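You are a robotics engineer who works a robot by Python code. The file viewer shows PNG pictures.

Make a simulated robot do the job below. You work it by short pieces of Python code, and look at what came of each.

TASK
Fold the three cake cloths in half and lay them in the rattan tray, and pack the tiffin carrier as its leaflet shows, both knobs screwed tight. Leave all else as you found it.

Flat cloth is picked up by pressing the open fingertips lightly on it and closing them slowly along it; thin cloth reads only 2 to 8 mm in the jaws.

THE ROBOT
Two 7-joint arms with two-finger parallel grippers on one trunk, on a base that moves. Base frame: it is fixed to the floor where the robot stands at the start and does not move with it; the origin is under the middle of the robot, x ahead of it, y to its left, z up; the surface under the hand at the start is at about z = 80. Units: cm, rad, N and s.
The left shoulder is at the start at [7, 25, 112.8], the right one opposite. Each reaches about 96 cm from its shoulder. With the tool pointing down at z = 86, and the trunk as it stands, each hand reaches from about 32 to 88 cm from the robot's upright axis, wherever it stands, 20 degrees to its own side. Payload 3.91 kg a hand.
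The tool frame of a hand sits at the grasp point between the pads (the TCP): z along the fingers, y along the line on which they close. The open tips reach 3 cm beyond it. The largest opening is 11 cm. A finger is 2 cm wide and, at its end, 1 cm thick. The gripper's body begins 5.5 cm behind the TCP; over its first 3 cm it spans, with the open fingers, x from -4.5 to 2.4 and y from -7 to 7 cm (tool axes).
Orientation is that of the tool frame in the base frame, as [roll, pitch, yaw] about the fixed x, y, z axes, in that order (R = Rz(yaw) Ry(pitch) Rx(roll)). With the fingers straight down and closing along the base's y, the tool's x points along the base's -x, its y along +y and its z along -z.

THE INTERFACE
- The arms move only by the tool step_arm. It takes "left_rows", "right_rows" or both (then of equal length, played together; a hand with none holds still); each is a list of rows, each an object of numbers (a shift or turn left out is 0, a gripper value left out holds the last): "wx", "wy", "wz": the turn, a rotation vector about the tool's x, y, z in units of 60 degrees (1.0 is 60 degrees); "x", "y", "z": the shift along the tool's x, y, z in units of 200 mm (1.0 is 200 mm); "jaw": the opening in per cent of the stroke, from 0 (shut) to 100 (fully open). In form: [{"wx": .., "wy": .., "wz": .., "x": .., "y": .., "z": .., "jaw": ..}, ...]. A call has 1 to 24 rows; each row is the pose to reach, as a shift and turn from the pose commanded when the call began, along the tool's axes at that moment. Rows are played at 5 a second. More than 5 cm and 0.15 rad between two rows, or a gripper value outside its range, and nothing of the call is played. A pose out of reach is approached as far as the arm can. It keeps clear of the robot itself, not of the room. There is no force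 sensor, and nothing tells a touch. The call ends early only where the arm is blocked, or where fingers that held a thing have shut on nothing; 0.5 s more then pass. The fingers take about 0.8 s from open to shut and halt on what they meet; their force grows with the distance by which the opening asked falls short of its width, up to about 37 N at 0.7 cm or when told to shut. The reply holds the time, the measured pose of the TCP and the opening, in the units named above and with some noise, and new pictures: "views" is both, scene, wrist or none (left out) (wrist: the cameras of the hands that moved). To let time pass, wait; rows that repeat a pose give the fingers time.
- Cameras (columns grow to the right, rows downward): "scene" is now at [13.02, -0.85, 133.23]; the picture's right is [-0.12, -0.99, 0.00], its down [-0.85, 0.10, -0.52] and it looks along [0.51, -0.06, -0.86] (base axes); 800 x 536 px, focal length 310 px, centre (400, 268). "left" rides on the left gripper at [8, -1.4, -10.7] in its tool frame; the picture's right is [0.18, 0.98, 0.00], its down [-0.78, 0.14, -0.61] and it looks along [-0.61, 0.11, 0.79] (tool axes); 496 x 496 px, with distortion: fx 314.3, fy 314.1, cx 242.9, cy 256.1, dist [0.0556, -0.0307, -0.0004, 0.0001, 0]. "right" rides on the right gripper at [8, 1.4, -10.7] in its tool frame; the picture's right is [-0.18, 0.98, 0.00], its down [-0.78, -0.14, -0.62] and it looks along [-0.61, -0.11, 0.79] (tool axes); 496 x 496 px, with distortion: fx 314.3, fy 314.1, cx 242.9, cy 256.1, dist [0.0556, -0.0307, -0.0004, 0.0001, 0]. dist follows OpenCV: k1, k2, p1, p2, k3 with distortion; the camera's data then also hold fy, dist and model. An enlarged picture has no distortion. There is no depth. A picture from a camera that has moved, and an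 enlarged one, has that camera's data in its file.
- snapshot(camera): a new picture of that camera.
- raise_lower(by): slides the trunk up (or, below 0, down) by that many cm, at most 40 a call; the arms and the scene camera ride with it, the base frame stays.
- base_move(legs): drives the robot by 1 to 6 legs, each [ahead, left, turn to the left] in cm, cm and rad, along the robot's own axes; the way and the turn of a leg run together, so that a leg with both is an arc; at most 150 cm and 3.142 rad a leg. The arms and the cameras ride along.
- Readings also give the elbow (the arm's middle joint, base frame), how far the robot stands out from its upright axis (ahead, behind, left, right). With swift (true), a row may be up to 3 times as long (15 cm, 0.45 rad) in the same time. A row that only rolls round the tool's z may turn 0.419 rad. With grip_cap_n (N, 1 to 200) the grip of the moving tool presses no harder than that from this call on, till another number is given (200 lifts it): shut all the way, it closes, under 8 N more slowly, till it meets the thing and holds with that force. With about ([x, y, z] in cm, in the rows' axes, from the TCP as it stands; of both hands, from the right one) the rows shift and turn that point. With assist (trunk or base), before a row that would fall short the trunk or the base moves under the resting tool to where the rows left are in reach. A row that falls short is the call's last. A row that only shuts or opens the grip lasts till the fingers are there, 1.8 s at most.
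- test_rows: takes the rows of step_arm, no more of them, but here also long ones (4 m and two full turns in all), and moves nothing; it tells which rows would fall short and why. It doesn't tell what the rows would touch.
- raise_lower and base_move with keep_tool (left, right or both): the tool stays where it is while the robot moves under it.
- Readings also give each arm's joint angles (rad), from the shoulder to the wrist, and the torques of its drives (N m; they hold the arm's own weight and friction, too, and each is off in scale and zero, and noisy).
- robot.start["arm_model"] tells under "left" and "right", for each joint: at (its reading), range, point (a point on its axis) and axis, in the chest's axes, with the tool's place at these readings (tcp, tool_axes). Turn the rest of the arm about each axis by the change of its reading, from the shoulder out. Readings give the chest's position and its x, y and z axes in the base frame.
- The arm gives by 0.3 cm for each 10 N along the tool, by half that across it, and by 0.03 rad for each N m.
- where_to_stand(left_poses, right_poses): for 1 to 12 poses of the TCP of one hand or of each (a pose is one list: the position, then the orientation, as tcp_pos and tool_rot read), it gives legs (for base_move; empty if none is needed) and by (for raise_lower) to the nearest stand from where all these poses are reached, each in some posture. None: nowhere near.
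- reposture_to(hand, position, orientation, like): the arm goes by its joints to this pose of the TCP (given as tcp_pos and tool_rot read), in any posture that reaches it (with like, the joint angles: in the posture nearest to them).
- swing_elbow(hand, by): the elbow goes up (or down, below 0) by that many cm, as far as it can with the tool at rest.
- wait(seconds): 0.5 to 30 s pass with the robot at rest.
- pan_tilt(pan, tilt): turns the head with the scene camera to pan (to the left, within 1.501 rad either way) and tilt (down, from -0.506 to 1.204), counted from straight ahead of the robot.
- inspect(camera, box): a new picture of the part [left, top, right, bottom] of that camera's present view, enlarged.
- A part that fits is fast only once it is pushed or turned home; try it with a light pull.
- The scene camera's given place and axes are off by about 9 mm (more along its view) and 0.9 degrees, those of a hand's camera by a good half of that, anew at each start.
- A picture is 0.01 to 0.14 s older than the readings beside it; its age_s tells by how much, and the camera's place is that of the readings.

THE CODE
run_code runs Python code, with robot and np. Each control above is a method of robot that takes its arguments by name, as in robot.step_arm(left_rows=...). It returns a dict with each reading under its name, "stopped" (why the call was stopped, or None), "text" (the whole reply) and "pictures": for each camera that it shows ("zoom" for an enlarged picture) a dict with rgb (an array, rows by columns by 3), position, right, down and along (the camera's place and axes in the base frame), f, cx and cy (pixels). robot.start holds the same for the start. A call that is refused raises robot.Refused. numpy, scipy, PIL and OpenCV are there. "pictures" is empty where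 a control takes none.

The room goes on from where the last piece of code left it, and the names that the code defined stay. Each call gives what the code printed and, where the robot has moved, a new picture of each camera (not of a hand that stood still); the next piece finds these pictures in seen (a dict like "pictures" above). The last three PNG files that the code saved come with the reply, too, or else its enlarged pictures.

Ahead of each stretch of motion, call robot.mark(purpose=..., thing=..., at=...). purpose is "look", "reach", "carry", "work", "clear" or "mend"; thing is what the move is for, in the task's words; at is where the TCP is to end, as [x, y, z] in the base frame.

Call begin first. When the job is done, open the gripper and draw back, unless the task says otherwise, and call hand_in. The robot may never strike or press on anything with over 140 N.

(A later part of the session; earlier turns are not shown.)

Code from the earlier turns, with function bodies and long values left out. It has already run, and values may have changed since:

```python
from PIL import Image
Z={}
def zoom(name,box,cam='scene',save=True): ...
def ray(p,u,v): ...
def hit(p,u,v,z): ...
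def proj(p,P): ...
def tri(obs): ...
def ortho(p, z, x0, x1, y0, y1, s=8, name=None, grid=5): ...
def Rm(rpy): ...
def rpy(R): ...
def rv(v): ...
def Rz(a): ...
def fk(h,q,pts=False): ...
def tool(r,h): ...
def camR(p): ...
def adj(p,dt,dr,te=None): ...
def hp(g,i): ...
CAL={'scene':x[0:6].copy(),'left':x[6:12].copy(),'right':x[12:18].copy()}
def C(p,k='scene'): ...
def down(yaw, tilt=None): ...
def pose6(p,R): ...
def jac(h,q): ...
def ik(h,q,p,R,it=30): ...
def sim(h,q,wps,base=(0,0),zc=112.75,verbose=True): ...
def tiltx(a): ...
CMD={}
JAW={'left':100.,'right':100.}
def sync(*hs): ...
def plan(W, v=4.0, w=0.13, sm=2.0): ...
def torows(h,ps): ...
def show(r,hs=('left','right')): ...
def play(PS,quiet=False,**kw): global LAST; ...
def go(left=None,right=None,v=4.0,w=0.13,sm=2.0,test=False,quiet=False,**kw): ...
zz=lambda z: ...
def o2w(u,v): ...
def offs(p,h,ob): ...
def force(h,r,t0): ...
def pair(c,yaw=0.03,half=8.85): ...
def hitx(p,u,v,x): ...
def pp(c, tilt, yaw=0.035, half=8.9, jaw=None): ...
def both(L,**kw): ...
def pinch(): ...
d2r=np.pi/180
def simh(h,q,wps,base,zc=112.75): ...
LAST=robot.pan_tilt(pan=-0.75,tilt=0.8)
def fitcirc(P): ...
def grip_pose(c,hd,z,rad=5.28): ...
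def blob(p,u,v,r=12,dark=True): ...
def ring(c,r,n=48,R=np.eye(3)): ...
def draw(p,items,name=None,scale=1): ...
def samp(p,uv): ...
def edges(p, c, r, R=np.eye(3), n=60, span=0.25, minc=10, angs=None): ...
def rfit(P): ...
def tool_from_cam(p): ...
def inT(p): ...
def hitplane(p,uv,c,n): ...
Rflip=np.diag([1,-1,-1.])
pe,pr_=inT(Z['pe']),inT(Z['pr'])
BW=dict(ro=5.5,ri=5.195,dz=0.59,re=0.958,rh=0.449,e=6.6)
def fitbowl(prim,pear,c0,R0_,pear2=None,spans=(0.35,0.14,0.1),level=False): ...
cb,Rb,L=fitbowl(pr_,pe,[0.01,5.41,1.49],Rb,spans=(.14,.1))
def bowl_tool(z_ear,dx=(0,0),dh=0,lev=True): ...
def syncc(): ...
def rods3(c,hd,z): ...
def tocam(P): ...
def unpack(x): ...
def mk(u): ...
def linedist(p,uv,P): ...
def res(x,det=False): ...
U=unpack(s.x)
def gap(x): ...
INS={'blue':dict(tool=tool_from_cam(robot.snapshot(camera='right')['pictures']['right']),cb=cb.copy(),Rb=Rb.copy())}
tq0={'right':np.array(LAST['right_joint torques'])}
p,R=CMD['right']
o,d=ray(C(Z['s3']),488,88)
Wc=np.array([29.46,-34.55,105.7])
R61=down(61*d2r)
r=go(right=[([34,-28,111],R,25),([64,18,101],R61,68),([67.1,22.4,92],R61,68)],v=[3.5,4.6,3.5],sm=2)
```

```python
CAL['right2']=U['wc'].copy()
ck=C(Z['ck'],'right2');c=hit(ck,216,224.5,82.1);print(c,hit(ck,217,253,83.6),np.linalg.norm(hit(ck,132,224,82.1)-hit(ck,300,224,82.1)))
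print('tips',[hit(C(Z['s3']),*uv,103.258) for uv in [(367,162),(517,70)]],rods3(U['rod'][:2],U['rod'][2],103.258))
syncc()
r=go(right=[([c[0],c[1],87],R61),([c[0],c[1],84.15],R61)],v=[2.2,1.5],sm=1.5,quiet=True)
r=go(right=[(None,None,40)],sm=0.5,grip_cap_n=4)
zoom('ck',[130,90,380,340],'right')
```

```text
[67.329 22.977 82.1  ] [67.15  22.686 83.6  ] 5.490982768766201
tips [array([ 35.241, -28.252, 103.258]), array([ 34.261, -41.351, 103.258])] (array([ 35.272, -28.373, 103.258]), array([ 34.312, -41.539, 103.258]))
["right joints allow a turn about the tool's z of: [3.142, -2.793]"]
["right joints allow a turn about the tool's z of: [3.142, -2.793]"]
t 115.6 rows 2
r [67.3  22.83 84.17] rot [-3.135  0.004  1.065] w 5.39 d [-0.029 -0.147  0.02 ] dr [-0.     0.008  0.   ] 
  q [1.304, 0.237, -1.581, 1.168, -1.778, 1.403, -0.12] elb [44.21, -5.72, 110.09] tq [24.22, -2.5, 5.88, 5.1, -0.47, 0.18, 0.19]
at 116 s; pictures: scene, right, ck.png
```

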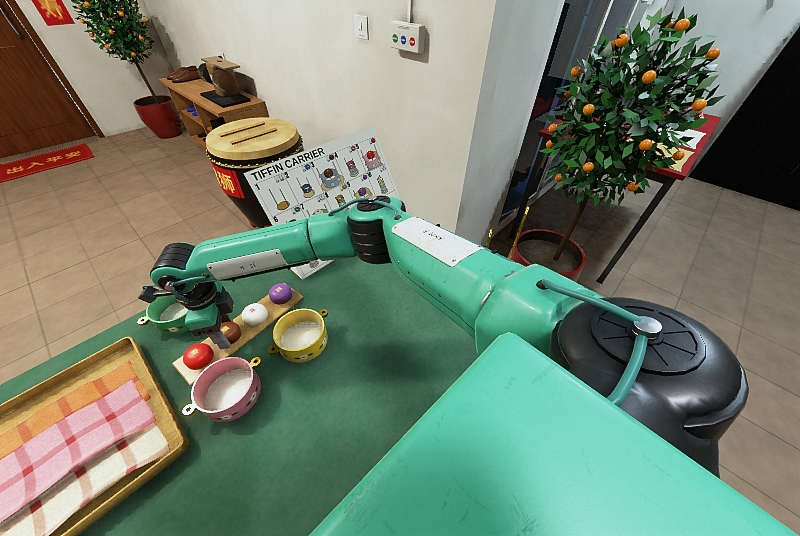

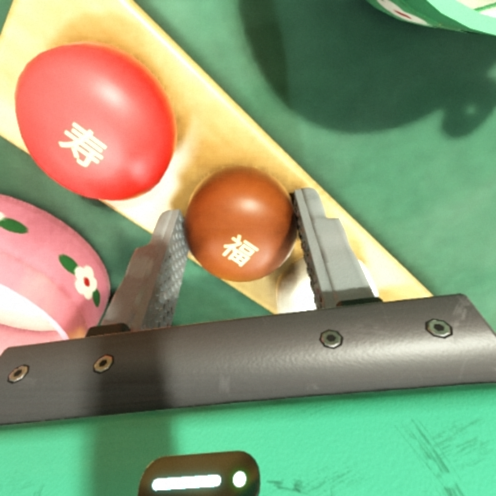

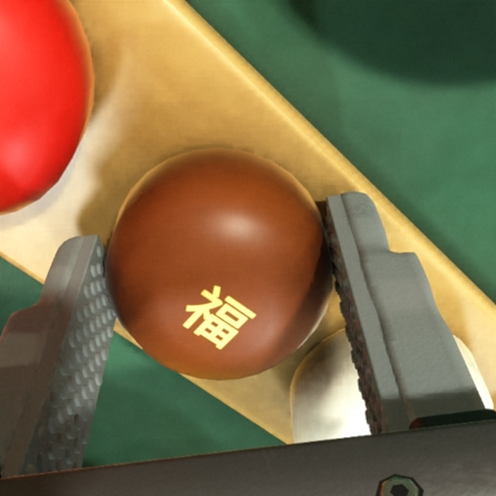

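```python
for z in (4.5,5,5.5,6):
    print(z,[round(float(np.linalg.norm((hit(pr_,*uv,z)-cb)[:2])),2) for uv in [(402,150),(388,250),(331,350),(230,391),(150,389)]])
tb=tool(dict(right_tcp_pos=[29.46,-34.55,86.71],right_tool_rot=[3.138,0.009,1.462]),'right');CEN=(tb[0]+tb[1]@cb)[:2];print(CEN)
robot.mark(purpose="carry",thing="brown cake",at=[CEN[0],CEN[1],85.3])
p,R=CMD['right']
r=go(right=[(p+zz(6),R),([56,3,106],R),([CEN[0]+3,CEN[1]+3,110.5],R),([CEN[0],CEN[1],109.5],R),([CEN[0],CEN[1],100],R)],v=[2.2,4,4,2.5,2.2],sm=2)
zoom('s3',[450,160,580,300])
```

```text
4.5 [4.93, 4.5, 4.79, 4.46, 4.42]
5 [5.09, 4.8, 5.23, 4.89, 4.76]
5.5 [5.26, 5.11, 5.67, 5.32, 5.1]
6 [5.45, 5.44, 6.12, 5.75, 5.45]
[ 34.834 -35.134]
STOPPED stopped in row 5 (right hand): the held thing left the tool; the commanded pose is now the measured one
time_s: 116.8
left_tcp_pos: [51.15, 56.59, 114.05]
left_tool_rot: [3.14, -0.005, 1.574]
left_gripper_width: 3.48
left_joint angles: [1.642, 1.014, -1.307, 1.96, 1.726, -1.857, -0.592]
left_joint torques: [17.84, -2.05, 10.68, -2.55, -0.06, 0.33, -0.08]
left_elbow: [29.19, 84.7, 122.59]
right_tcp_pos: [66.03, 20.57, 91.74]
right_tool_rot: [-3.138, -0.004, 1.066]
right_gripper_width: 4.53
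right_joint angles: [1.393, 0.333, -1.539, 1.335, -1.728, 1.501, -0.066]
right_joint torques: [24.3, -1.9, 6.82, 5.21, -0.43, 0.33, 0.15]
right_elbow: [43.99, -9.49, 113.69]
right joints allow a turn about the tool's z of: [3.142, -2.793]
trunk travel left (down, up): [-64.0, 30.0]
robot x, y, heading: [-0.4, 26.61, -0.004]
stands out: [74.0, 29.0, 66.0, 44.0]
chest position: [-0.22, 26.91, 120.43]
chest axes: [[1.0, -0.0036, -0.0037], [0.0036, 1.0, -0.0002], [0.0037, 0.0002, 1.0]]
head pan, tilt: [-0.75, 0.801]
stopped in row 5 (right hand): the held thing left the tool; the commanded pose is now the measured one
at 117 s; pictures: scene, right, s3.png
```

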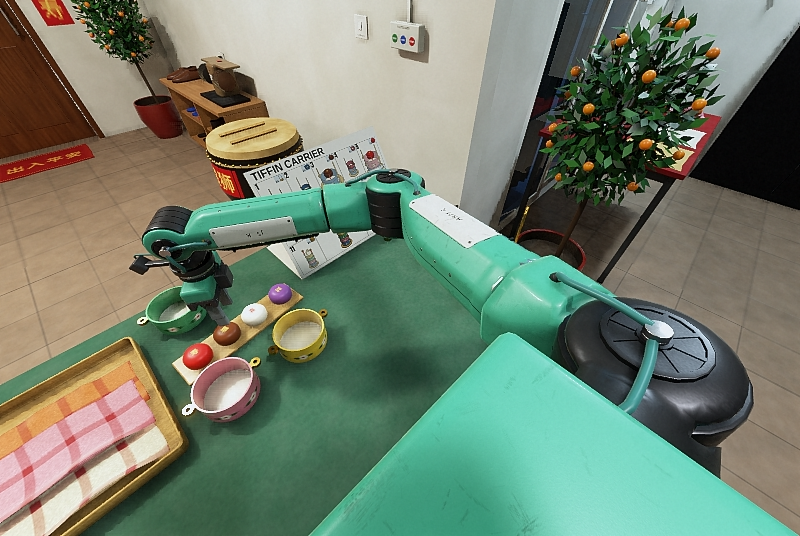

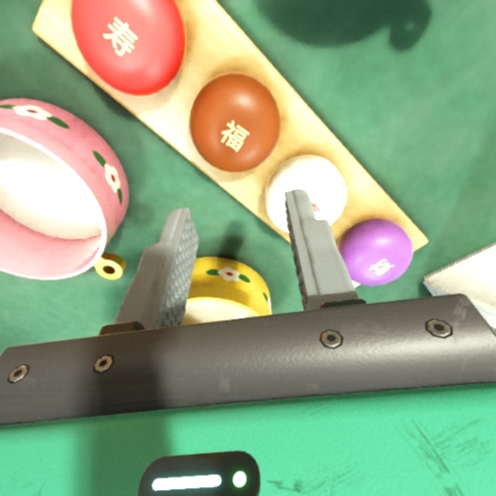

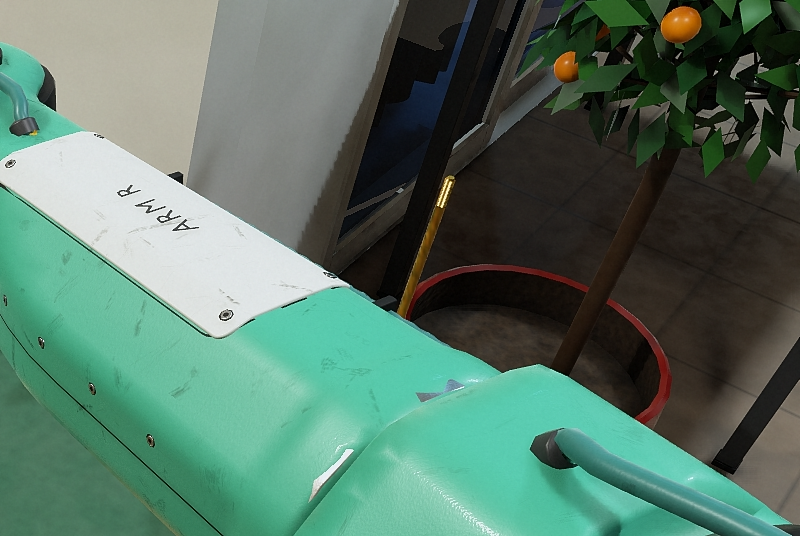

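```python
ckg=C(Z['ck'],'right2');now=C(seen['right'],'right2')
print('char',tri([(ck,217,253),(ckg,219,317)]),'now',hit(now,235,137,83.6))
print('sil',tri([(ck,216,224.5),(ckg,219,264)]))
for z in (81,81.5,82,82.5): print(z,np.linalg.norm(hit(ckg,107,264,z)-hit(ckg,331,264,z)),np.linalg.norm(hit(ck,132,224,z)-hit(ck,300,224,z)),hit(ckg,219,264,z))
for uv in [(100,236),(328,196)]: print('tip',hit(ckg,*uv,81.17))
print(tool_from_cam(Z['ck']))
zoom('cs',[175,305,275,385]);zoom('ck2',[150,40,330,220],'right')
```

```text
char (array([67.148, 22.581, 83.409]), [0.06733851298325066, 0.06733851298323473]) now [67.229 22.565 83.6  ]
sil (array([67.263, 22.785, 81.599]), [0.07778384216695626, 0.07778384216695262])
81 5.694193369422093 5.78977356222123 [67.07  22.444 81.   ]
81.5 5.4835055152742225 5.6539595651962085 [67.281 22.687 81.5  ]
82 5.272817661126341 5.518145568171194 [67.492 22.93  82.   ]
82.5 5.062129806978469 5.382331571146181 [67.704 23.173 82.5  ]
tip [65.397 24.967 81.17 ]
tip [70.299 22.381 81.17 ]
(array([67.369, 22.858, 84.191]), array([[ 0.485,  0.875, -0.007],
       [ 0.875, -0.485,  0.001],
       [-0.003, -0.006, -1.   ]]))
at 117 s; pictures: cs.png, ck2.png
```

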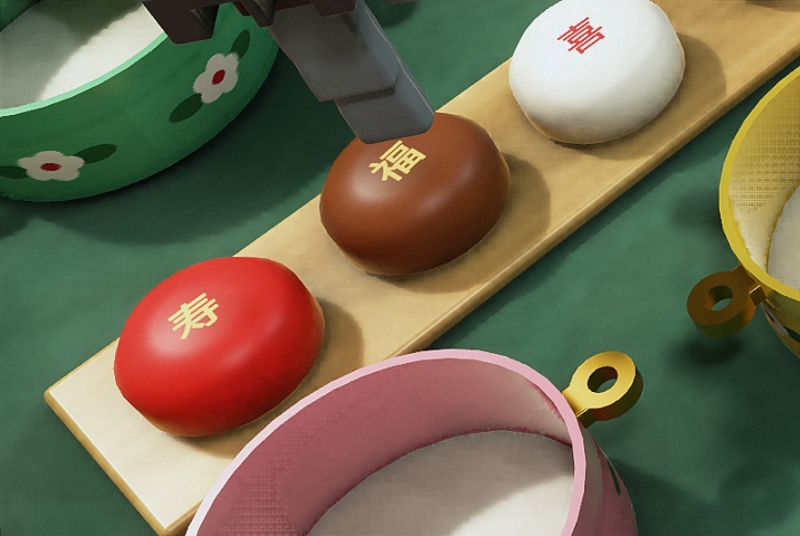

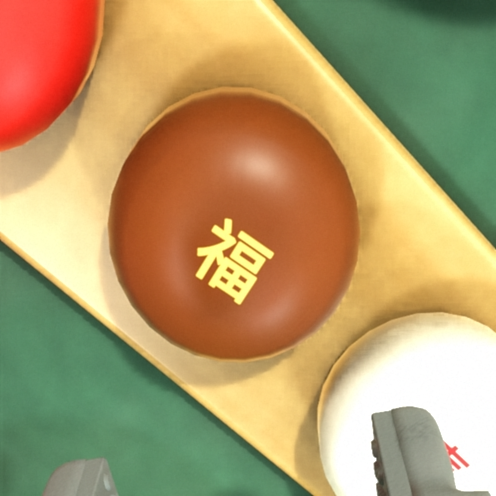

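```python
robot.mark(purpose="mend",thing="brown cake",at=[67.2,22.6,83.55])
c=hit(C(Z['ck2'],'right2'),234,223,81.55);print(c,hit(C(Z['ck2'],'right2'),234,262,83.4))
JAW['right']=41;syncc();c=np.array([67.2,22.62,0])
r=go(right=[(c+zz(88),R61,66),(c+zz(84.3),R61,66)],v=[2.2,1.8],sm=1.5,quiet=True)
tq0={'right':np.array(LAST['right_joint torques'])}
r=go(right=[(c+zz(83.4),R61)],v=.5,sm=0.5);print(force('right',r,tq0['right']))
zoom('ck',[130,90,380,340],'right');zoom('cs',[190,305,270,365])
```

```text
[67.346 22.795 81.55 ] [67.207 22.55  83.4  ]
["right joints allow a turn about the tool's z of: [3.142, -2.793]"]
["right joints allow a turn about the tool's z of: [3.142, -2.793]"]
t 119.5 rows 3
r [67.17 22.61 83.63] rot [3.14  0.002 1.066] w 7.33 d [-0.03 -0.01  0.23] dr [-0.003 -0.     0.001] 
  q [1.297, 0.241, -1.587, 1.171, -1.791, 1.393, -0.115] elb [43.99, -5.79, 109.8] tq [21.81, -2.31, 4.85, 4.38, -0.49, 0.05, 0.11]
[-3.014 -2.025  6.156]
at 120 s; pictures: scene, right, ck.png, cs.png
```

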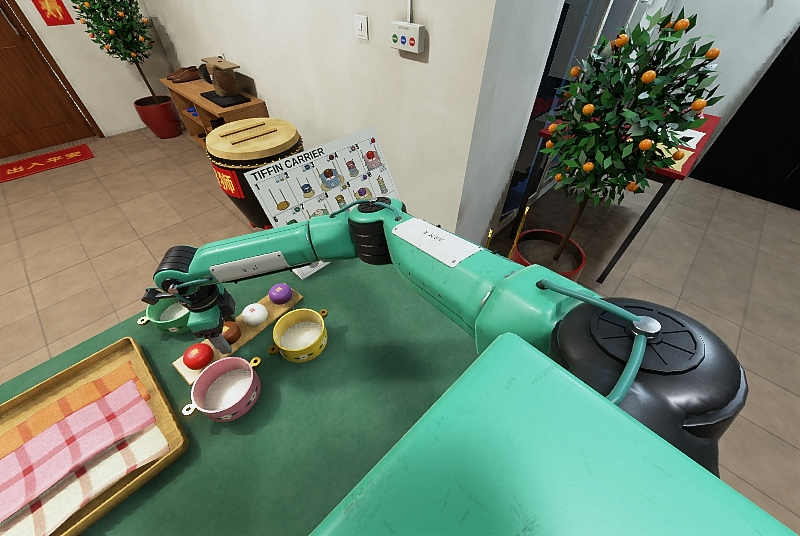

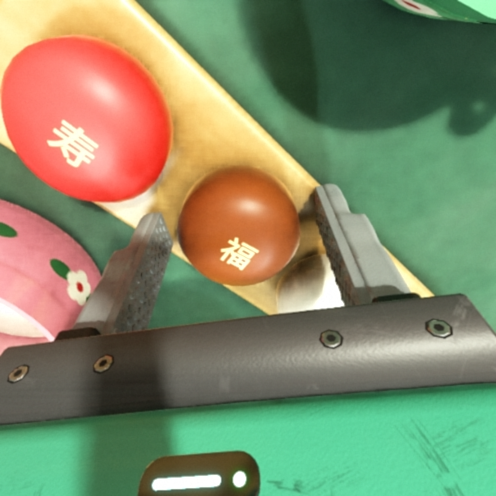

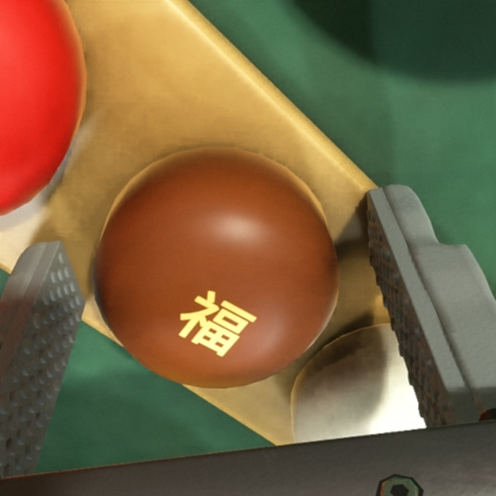

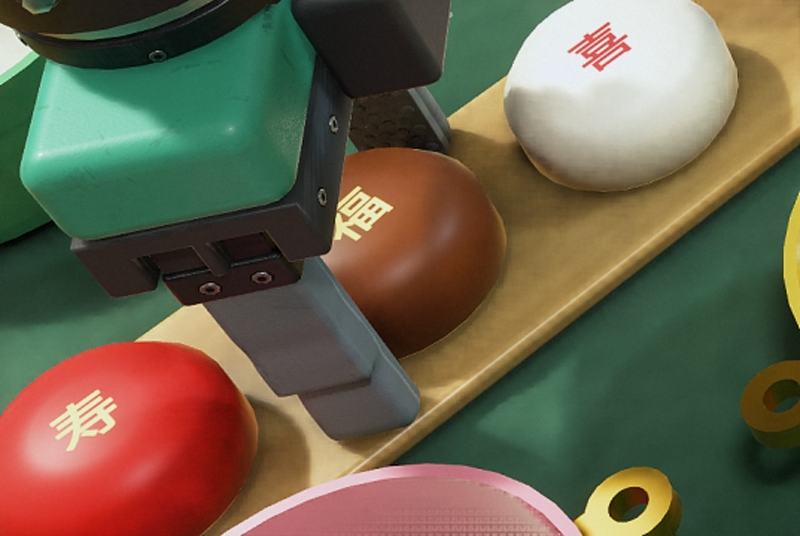

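```python
r=go(right=[(c+zz(83.7),R61,60)],sm=0,quiet=True)
r=play({'right':[(c+zz(83.7),R61,0)]*2},grip_cap_n=6)
r=go(right=[(c+zz(85),R61),(c+zz(90),R61)],v=[.8,1.8],sm=1.5)
zoom('ck',[130,90,380,340],'right')
```

```text
["right joints allow a turn about the tool's z of: [3.142, -2.793]"]
["right joints allow a turn about the tool's z of: [3.142, -2.793]"]
t 122.8 rows 2
r [67.2  22.64 83.67] rot [3.14  0.004 1.066] w 4.93 d [ 0.    0.02 -0.03] dr [-0.004  0.001  0.001] 
  q [1.299, 0.241, -1.588, 1.173, -1.791, 1.395, -0.113] elb [44.1, -5.8, 109.93] tq [24.64, -2.24, 5.6, 5.32, -0.51, 0.22, 0.21]
["right joints allow a turn about the tool's z of: [3.142, -2.793]"]
t 124.5 rows 6
r [67.22 22.68 89.96] rot [-3.142  0.006  1.065] w 4.8 d [ 0.02  0.06 -0.04] dr [-0.005  0.003  0.   ] 
  q [1.377, 0.264, -1.552, 1.239, -1.742, 1.482, -0.087] elb [44.59, -6.81, 112.91] tq [24.46, -1.23, 6.21, 5.41, -0.56, 0.29, 0.15]
at 124 s; pictures: scene, right, ck.png
```

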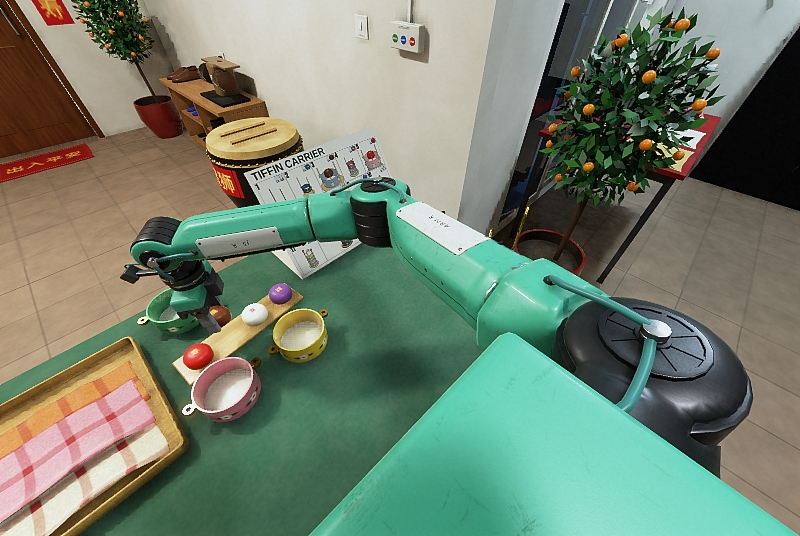

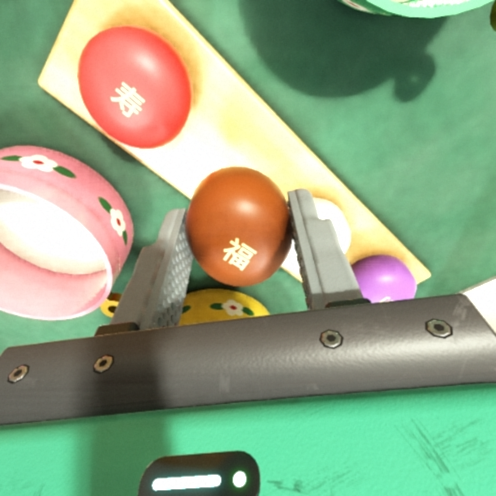

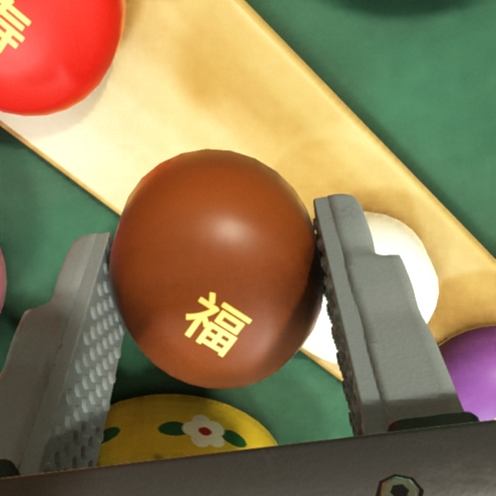

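```python
robot.mark(purpose="carry",thing="brown cake",at=[CEN[0],CEN[1],84.5])
R=R61
r=go(right=[([56,3,106],R),([CEN[0]+3,CEN[1]+3,110.5],R),([CEN[0],CEN[1],109.5],R),([CEN[0],CEN[1],99],R)],v=[4,4,2.5,2.5],sm=2.5,grip_cap_n=5)
zoom('s3',[450,160,580,300])
```

```text
["right joints allow a turn about the tool's z of: [3.84, -1.92]"]
t 131.8 rows 26
r [ 34.81 -35.12  98.94] rot [3.142 0.    1.065] w 4.8 d [-0.024  0.014 -0.06 ] dr [0. 0. 0.] 
  q [1.468, 1.834, -1.552, 1.951, -1.578, 1.484, -0.949] elb [-2.3, -37.2, 121.31] tq [1.64, 0.35, 6.53, 3.3, -0.59, 0.28, 0.2]
at 132 s; pictures: scene, right, s3.png
```

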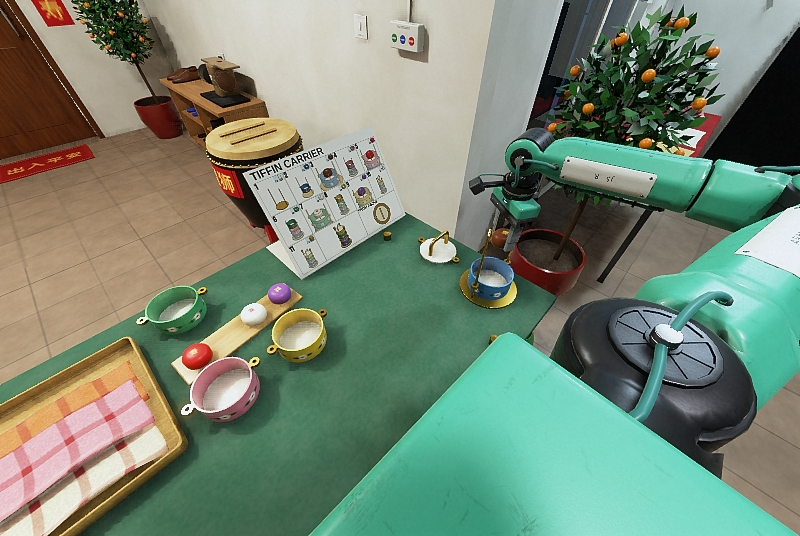

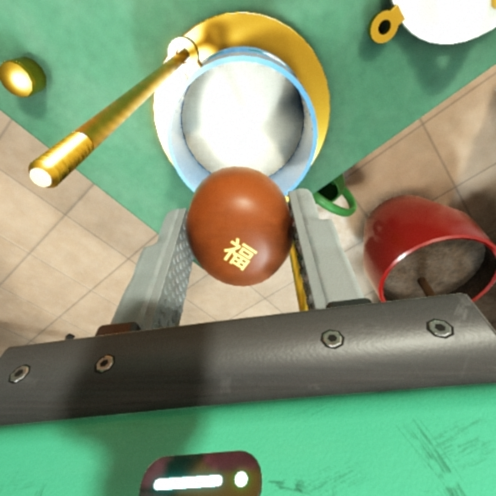

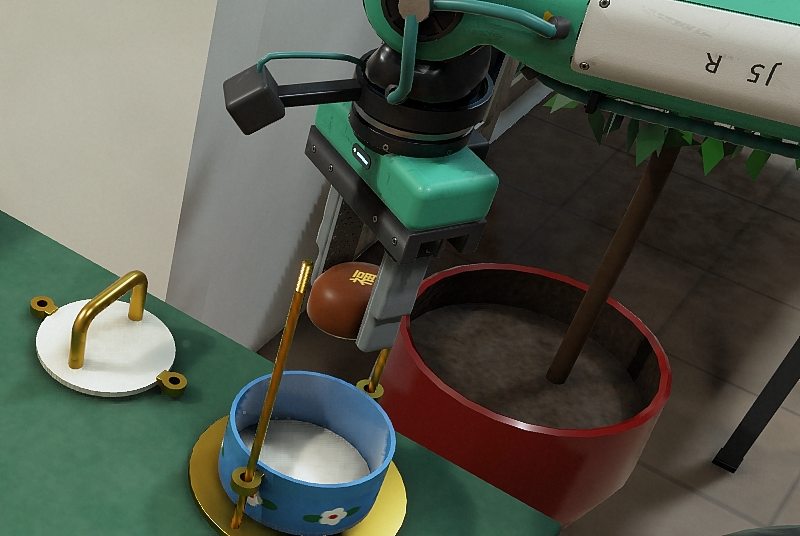

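```python
r=go(right=[([CEN[0],CEN[1],86],R)],v=2.2,sm=1.5,quiet=True)
tq0={'right':np.array(LAST['right_joint torques'])}
r=go(right=[([CEN[0],CEN[1],84.45],R)],v=0.6,sm=0.5);print(force('right',r,tq0['right']))
zoom('s3',[450,200,560,320])
```

```text
["right joints allow a turn about the tool's z of: [3.84, -2.094]"]
["right joints allow a turn about the tool's z of: [3.84, -2.094]"]
t 134.9 rows 4
r [ 34.82 -35.09  84.45] rot [3.14  0.004 1.065] w 4.8 d [-0.014  0.044 -0.   ] dr [-0.004  0.001  0.   ] 
  q [1.34, 1.723, -1.834, 1.855, -1.689, 1.087, -0.909] elb [1.89, -37.89, 120.89] tq [2.07, 4.15, 5.51, 4.68, -0.54, 0.19, 0.2]
[ 1.79  -1.281 -1.636]
at 135 s; pictures: scene, right, s3.png
```

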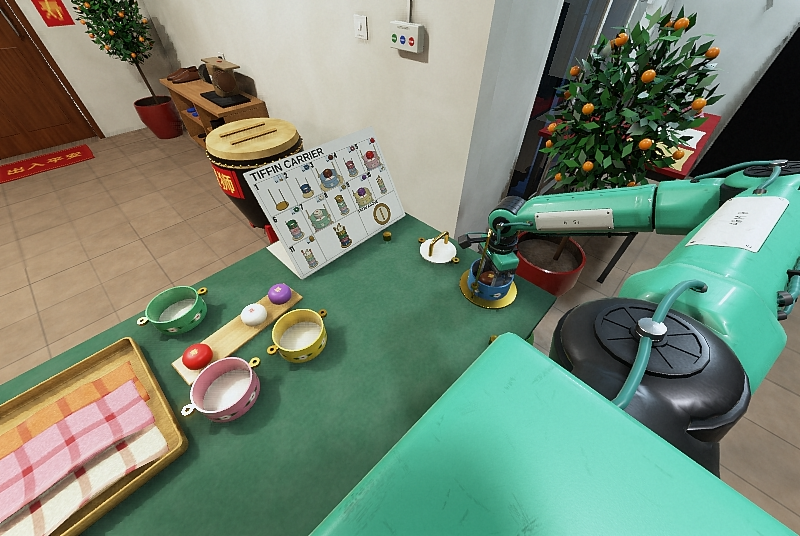

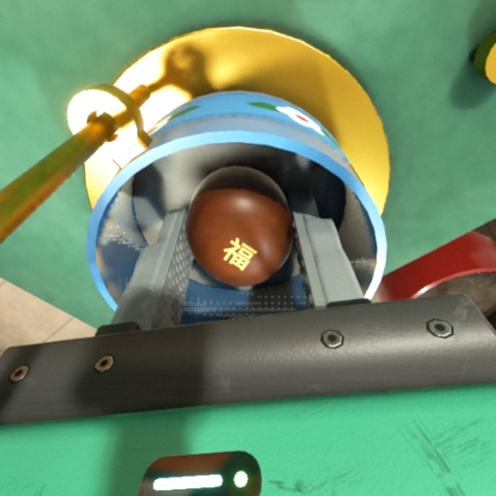

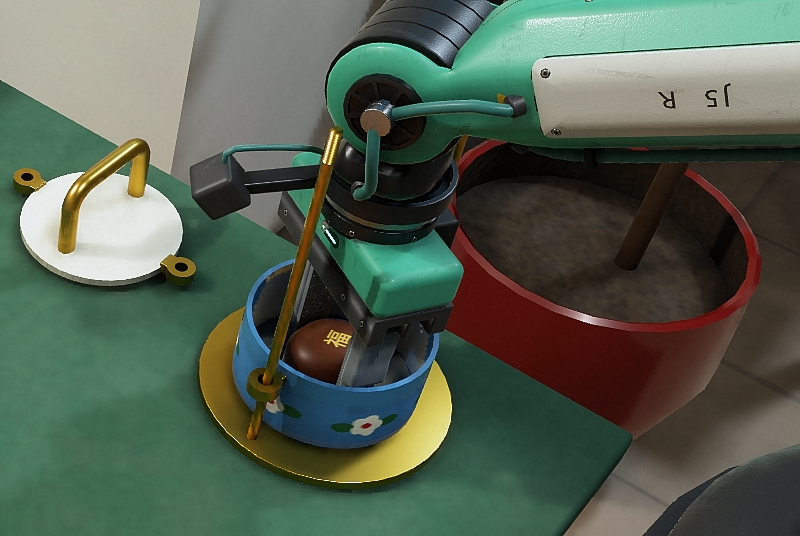

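```python
def release_cake(z,name):
    robot.mark(purpose="clear",thing=name,at=[CEN[0],CEN[1],109])
    r=play({'right':[(np.r_[CEN,z],R61,50),(np.r_[CEN,z],R61,58)]},quiet=True);print('w',r['right_gripper_width'])
    r=go(right=[([CEN[0],CEN[1],z+5],R61),([CEN[0],CEN[1],108.5],R61)],v=[2,3.5],sm=1.5,quiet=True,grip_cap_n=200)
    zoom('in',[130,0,380,250],'right')
def hover_bowl(c,hd,name,z=93):
    p,R=grip_pose(c,hd,z,5.3);robot.mark(purpose="reach",thing=name,at=[p[0],p[1],85.9]);p=p+R[:,0]*1.0
    s_=np.r_[CEN,0];d=(p-s_)*[1,1,0];d/=np.linalg.norm(d)
    r=go(right=[(s_+d*6+zz(111),None,45),(p-d*4+zz(8),R,23),(p,R,23)],v=[3.5,4.6,3.5],sm=2)
    zoom('e1',[275,0,385,110],'right',save=False);zoom('e2',[275,200,385,310],'right',save=False);zoom('w',[200,0,470,270],'right',save=False)
def fit_hover(c,hd):
    w,e1,e2=[C(Z[k],'right') for k in ('w','e1','e2')]
    c3=np.r_[c,84.5];Rw=Rz(hd)
    best=None
    # coarse search on the rim's outline
    for dx in np.arange(-1,1.01,.125):
        for dy in np.arange(-1,1.01,.125):
            cc=c3+[dx,dy,BW['dz']];a=samp(w,proj(w,ring(cc,5.35,60))[None])[0];b=samp(w,proj(w,ring(cc,5.65,60))[None])[0];d=samp(w,proj(w,ring(cc,5.05,60))[None])[0]
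            sc=np.nanmean(np.minimum(np.linalg.norm(a-b,axis=1),80)+np.minimum(np.linalg.norm(a-d,axis=1),80))
            if best is None or sc>best[0]: best=(sc,dx,dy)
    c3=c3+[best[1],best[2],0]
    cc,R,L=fitbowl(w,e1,c3,Rw,pear2=e2,spans=(.2,.14,.1),level=True)
    it=[(ring(c_,r_,60 if r_>2 else 20,R),(255,0,0)) for p_,c_,r_ in L]
    Image.fromarray(np.hstack([draw(w,it),draw(e1,it),draw(e2,it)])).save('fit.png')
    return cc,np.arctan2(R[1,0],R[0,0])
release_cake(84.33,"brown cake")
hover_bowl([53.9,27.6],92.5*d2r,"pink tier of the tiffin carrier")
bc,bh=fit_hover([53.9,27.6],92.5*d2r);print(bc,bh/d2r)
```

```text
["right joints allow a turn about the tool's z of: [3.84, -2.094]"]
w 6.38
["right joints allow a turn about the tool's z of: [3.84, -1.92]"]
["right joints allow a turn about the tool's z of: [3.316, -2.793]"]
t 143.0 rows 19
r [48.46 28.33 92.98] rot [3.138 0.    1.613] w 2.51 d [-0.101 -0.038 -0.02 ] dr [ 0.    -0.004 -0.001] 
  q [1.395, 0.311, -1.595, 1.834, -1.759, 1.538, -0.087] elb [44.28, -8.59, 113.79] tq [19.32, -1.8, 6.74, 5.09, -0.47, 0.29, 0.13]
inl 0.87 of 352 c [53.792 27.916 84.405] rot [ 0.     0.    -0.007]
[53.792 27.916 84.405] 92.0832958591827
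at 143 s; pictures: scene, right, in.png, fit.png
```

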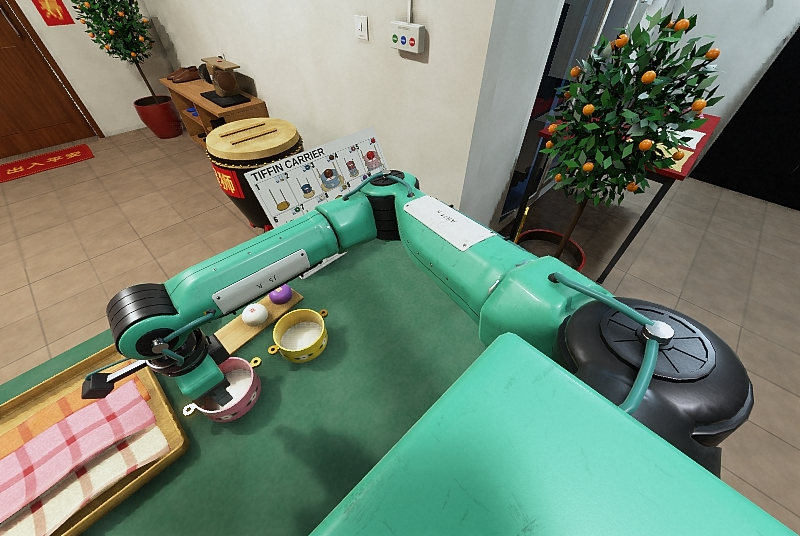

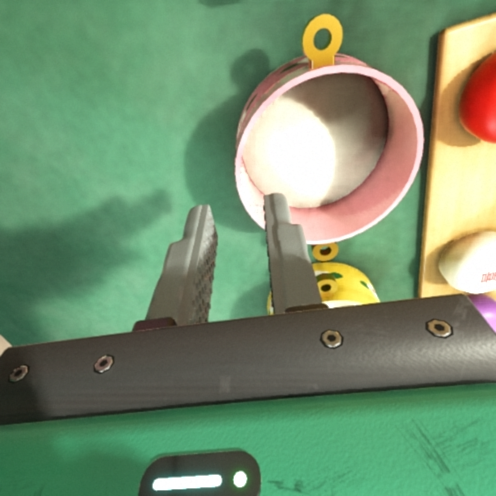

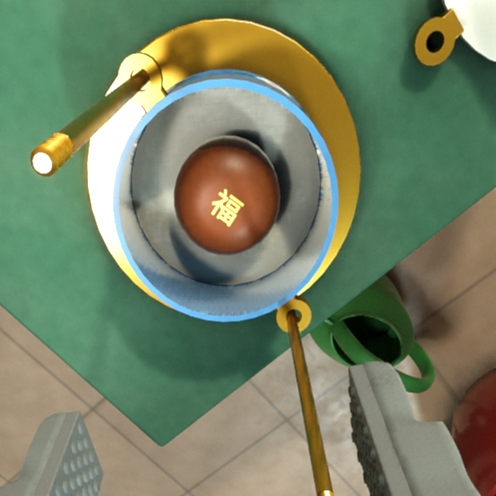

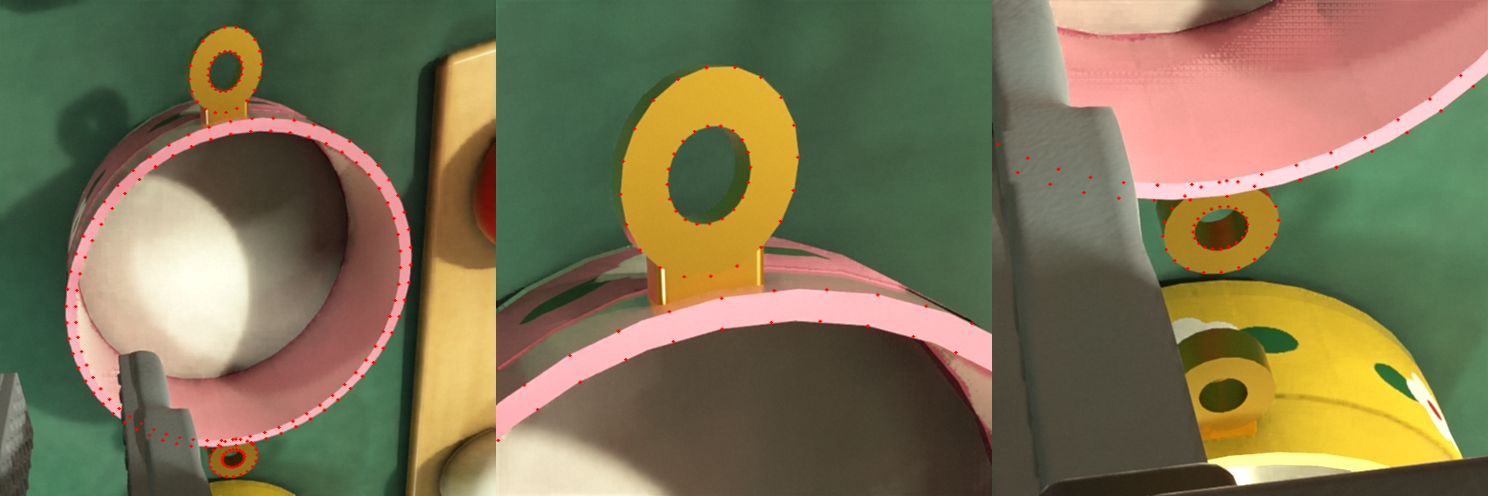

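```python
t_,R_=INS['blue']['tool'];cw=t_+R_@INS['blue']['cb'];xw=(R_@INS['blue']['Rb'])[:,0];print(cw,np.arctan2(xw[1],xw[0])/d2r)
ROD=dict(c=cw[:2]+[0.0,-0.05],hd=np.arctan2(xw[1],xw[0]),top=103.32)
def inhand():
    global cb,Rb
    zoom('pe',[320,0,420,100],'right',save=False);zoom('pr',[226,40,496,310],'right',save=False)
    pe,pr=inT(Z['pe']),inT(Z['pr'])
    best=None
    for dx in np.arange(-.8,.81,.08):
        for dy in np.arange(-.5,.51,.08):
            e=np.array([6.6+dx,5.25+dy,1.48]);sc=0
            for r0 in (BW['re'],BW['rh']):
                sc+=np.nanmean(np.minimum(np.linalg.norm(samp(pe,proj(pe,ring(e,r0-.07,24))[None])[0]-samp(pe,proj(pe,ring(e,r0+.07,24))[None])[0],axis=1),70))
            if best is None or sc>best[0]: best=(sc,e)
    e=best[1];yaw=np.arcsin((5.4-e[1])/6.6)
    cb,Rb,L=fitbowl(pr,pe,[e[0]-6.6,5.4,1.48],Rflip@Rz(yaw),spans=(.3,.2,.14,.1))
    print('yaw in hand',np.arctan2(Rb[1,0],Rb[0,0]),'up',Rb[:,2])
    it=[(ring(c_,r_,60 if r_>2 else 20,Rb),(255,0,0)) for p_,c_,r_ in L]
    Image.fromarray(np.hstack([draw(pr,it),draw(pe,it)])).save('fit.png')
def grip_bowl(bc,bh):
    syncc();p,R=grip_pose(bc,bh,85.9,5.38)
    go(right=[(p+zz(3.5),R),(p,R)],v=[2,1.6],sm=1.5,quiet=True)
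    go(right=[(None,None,0)],sm=0,grip_cap_n=200);inhand()
grip_bowl(bc,bh)
```

```text
[ 34.842 -35.004 101.988] 85.36802932146576
["right joints allow a turn about the tool's z of: [3.491, -2.793]"]
["right joints allow a turn about the tool's z of: [3.491, -2.793]"]
t 145.9 rows 1
r [48.43 27.75 85.84] rot [-3.138 -0.002  1.609] w 0.37 d [ 0.015  0.029 -0.06 ] dr [0.002 0.004 0.002] 
  q [1.299, 0.316, -1.667, 1.784, -1.862, 1.45, -0.115] elb [43.4, -8.8, 110.01] tq [20.2, -2.71, 6.74, 5.58, -0.51, 0.23, 0.2]
inl 0.95 of 202 c [-0.013  5.378  1.43 ] rot [-0.008 -0.003 -0.005]
yaw in hand -0.02036783732096831 up [-0.003 -0.008 -1.   ]
at 146 s; pictures: scene, right, fit.png
```

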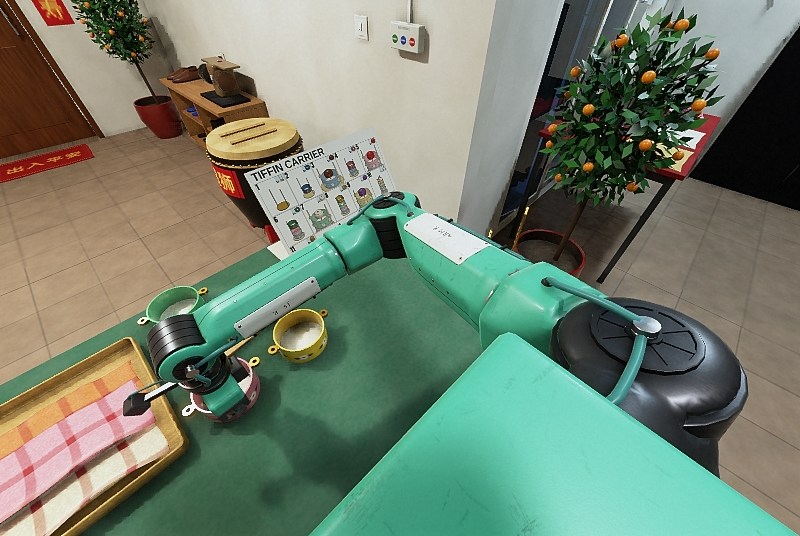

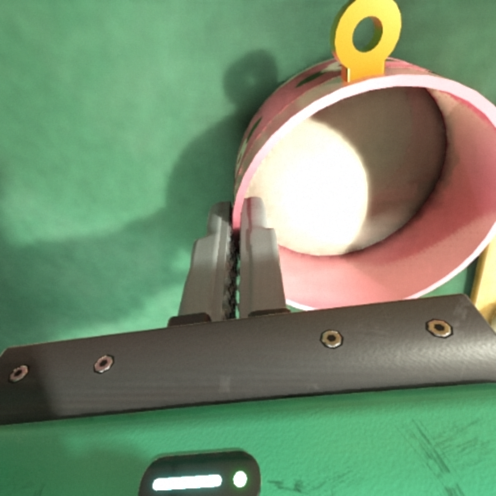

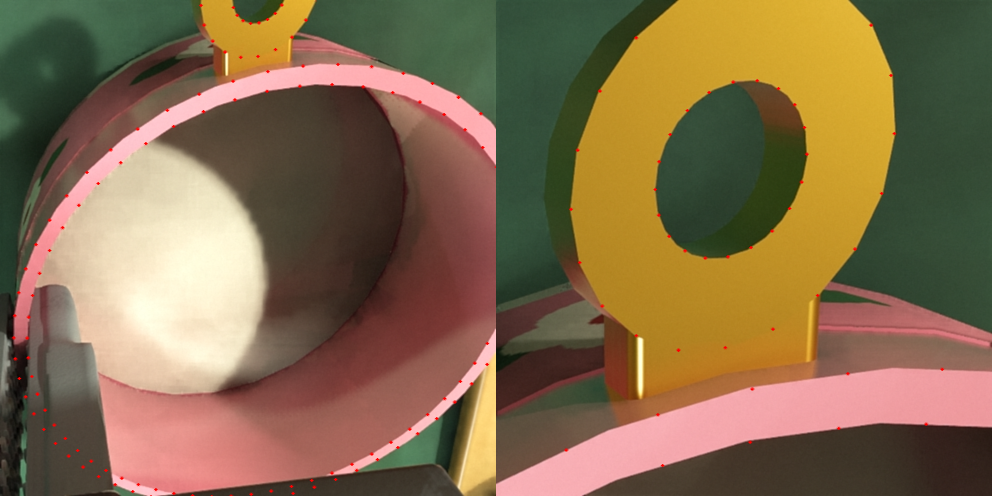

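```python
def carry_bowl(name,zf):
    syncc();p0,R0_=CMD['right'];p,R=bowl_tool(ROD['top']+1.3);robot.mark(purpose="carry",thing=name,at=[p[0],p[1],zf])
    d=(p0-p)*[1,1,0];D=np.linalg.norm(d);d/=D
    go(right=[(p0+zz(6),R0_),(np.r_[(p+d*D*0.6)[:2],108],R),(np.r_[(p+d*14)[:2],112],R),([p[0],p[1],111.8],R)],v=[2.2,4.3,4.3,3.5],sm=2.5,quiet=True)
    syncc();inhand();p,R=bowl_tool(ROD['top']+1.3)
    go(right=[(np.r_[p[:2],110],R),(p,R)],v=[1.5,1.4],sm=1.5)
    zoom('pe',[320,0,420,100],'right');zoom('s3',[475,190,540,245])
    syncc();t_,R_=CMD['right'];E=[t_+R_@(cb+s_*Rb[:,0]*6.6) for s_ in (1,-1)];print('ears',E,'rods',rods3(ROD['c'],ROD['hd'],ROD['top']))
    print('expected tip px',proj(inT(Z['pe']),cb+Rb[:,0]*6.6+[0,0,E[0][2]-ROD['top']]))
carry_bowl("pink tier of the tiffin carrier",91.4)
```

```text
["right joints allow a turn about the tool's z of: [4.363, -1.571]"]
inl 0.90 of 207 c [0.019 5.398 1.447] rot [-0.003 -0.003  0.001]
yaw in hand -0.02645393380008446 up [-0.003 -0.003 -1.   ]
["right joints allow a turn about the tool's z of: [4.363, -1.571]"]
t 153.1 rows 6
r [ 29.45 -34.51 106.05] rot [-3.138  0.002  1.464] w 0.37 d [-0.028 -0.019 -0.034] dr [0.001 0.    0.   ] 
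  q [1.415, 1.979, -1.339, 2.059, -1.477, 1.621, -1.377] elb [-7.7, -35.6, 123.19] tq [-1.86, 2.93, 6.72, 2.91, -0.55, 0.19, 0.24]
ears [array([ 35.365, -28.485, 104.601]), array([ 34.296, -41.641, 104.591])] rods (array([ 35.375, -28.476, 103.32 ]), array([ 34.309, -41.633, 103.32 ]))
expected tip px [173.178 152.817]
at 153 s; pictures: scene, right, fit.png, pe.png, s3.png
```

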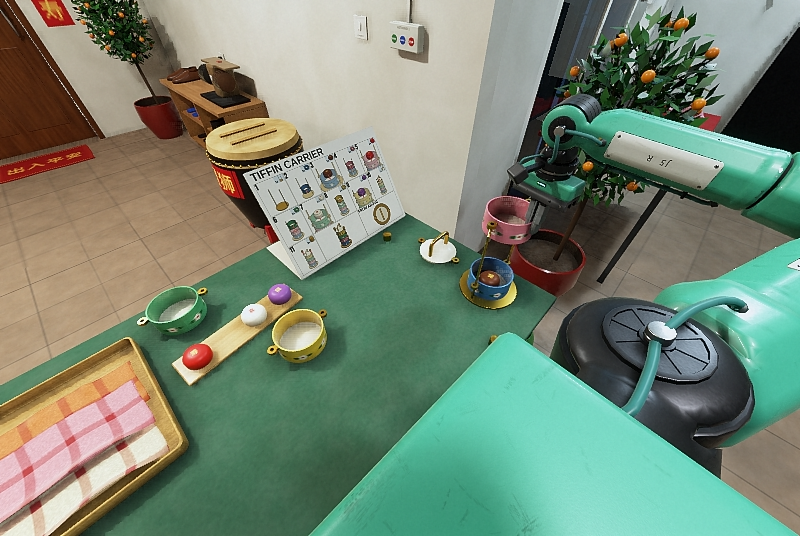

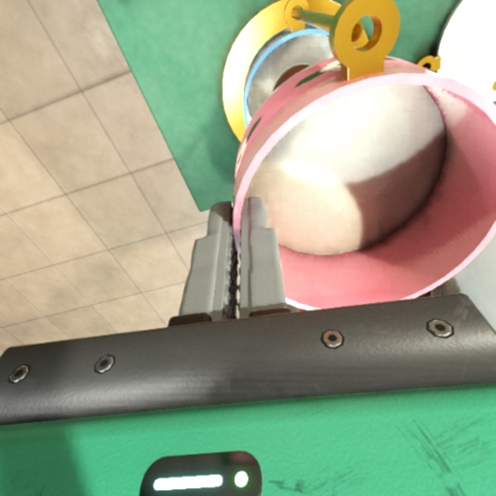

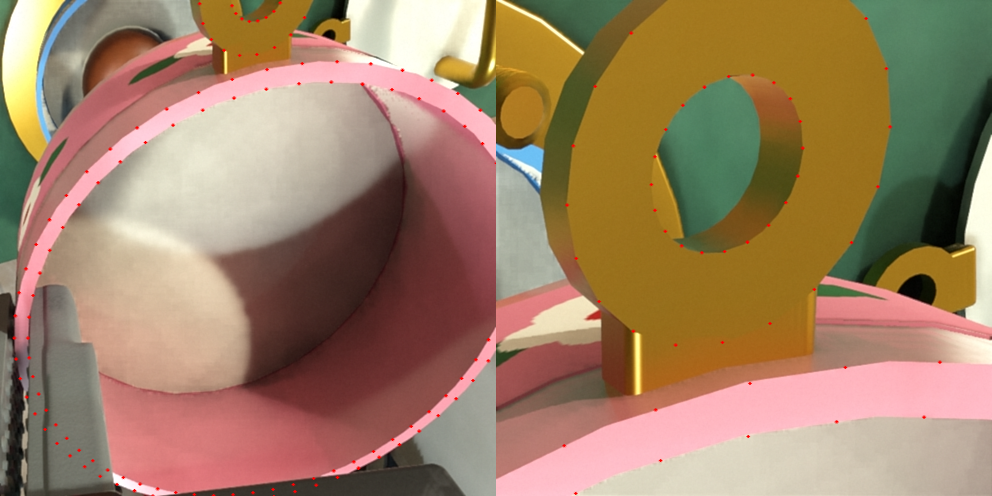

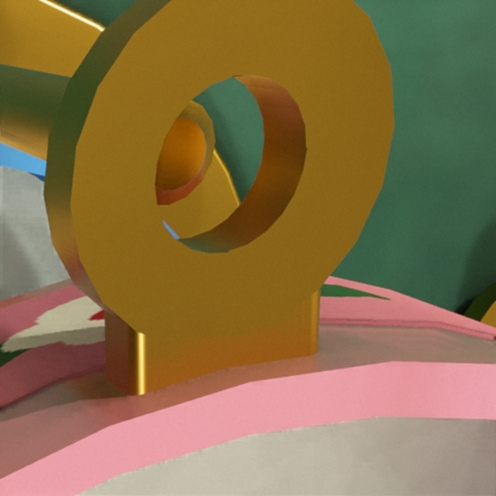

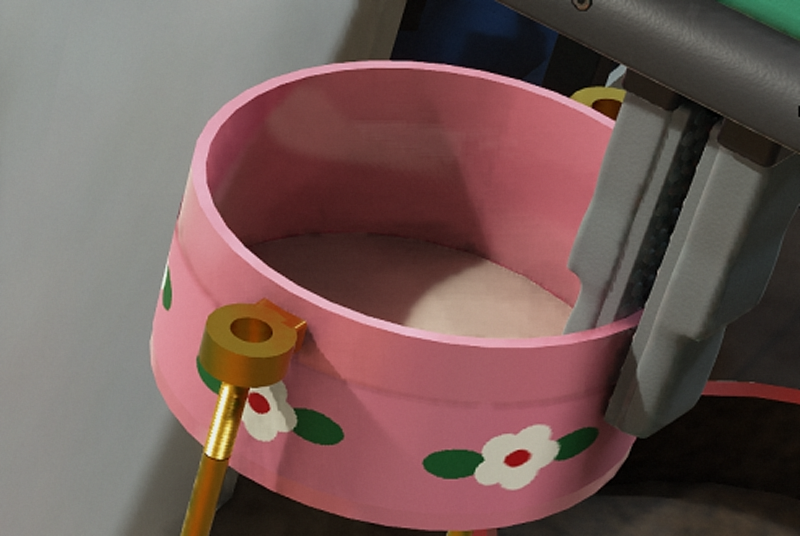

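```python
def thread(dw=(0,0,0)):
    p,R=CMD['right'];p=p+dw
    r=go(right=[(p+zz(-0.3),R),(p+zz(-2.4),R)],v=[.4,.7],sm=1,quiet=True);d=tool(r,'right')[0]-CMD['right'][0];print('thread d',d)
    zoom('th',[470,195,545,260]);return abs(d[2])<0.2 and not r['stopped']
def lower_to(z1,z2,step=0.35,dy=-0.05):
    p,R=CMD['right'];p=p+[0,dy,0]
    go(right=[(np.r_[p[:2],z1+0.8],R)],v=2.0,sm=1.5,quiet=True)
    t0={'right':np.array(LAST['right_joint torques'])};z=z1
    while True:
        r=go(right=[(np.r_[p[:2],z],R)],v=0.5,sm=0,quiet=True);zm=r['right_tcp_pos'][2];F=force('right',r,t0['right']);print(z,zm,F)
        if zm-z>0.2 or z<=z2: return zm
        z-=step
if thread():
    zc=lower_to(91.55,90.8)
    zoom('s3',[450,215,560,320])
```

```text
["right joints allow a turn about the tool's z of: [4.363, -1.571]"]
thread d [ 0.033 -0.04   0.031]
["right joints allow a turn about the tool's z of: [4.363, -1.571]"]
["right joints allow a turn about the tool's z of: [4.363, -1.571]"]
91.55 91.68 [ 2.9   -1.373  1.657]
["right joints allow a turn about the tool's z of: [4.363, -1.571]"]
91.2 91.64 [ 1.333 -1.329  6.419]
at 158 s; pictures: scene, right, th.png, s3.png
```

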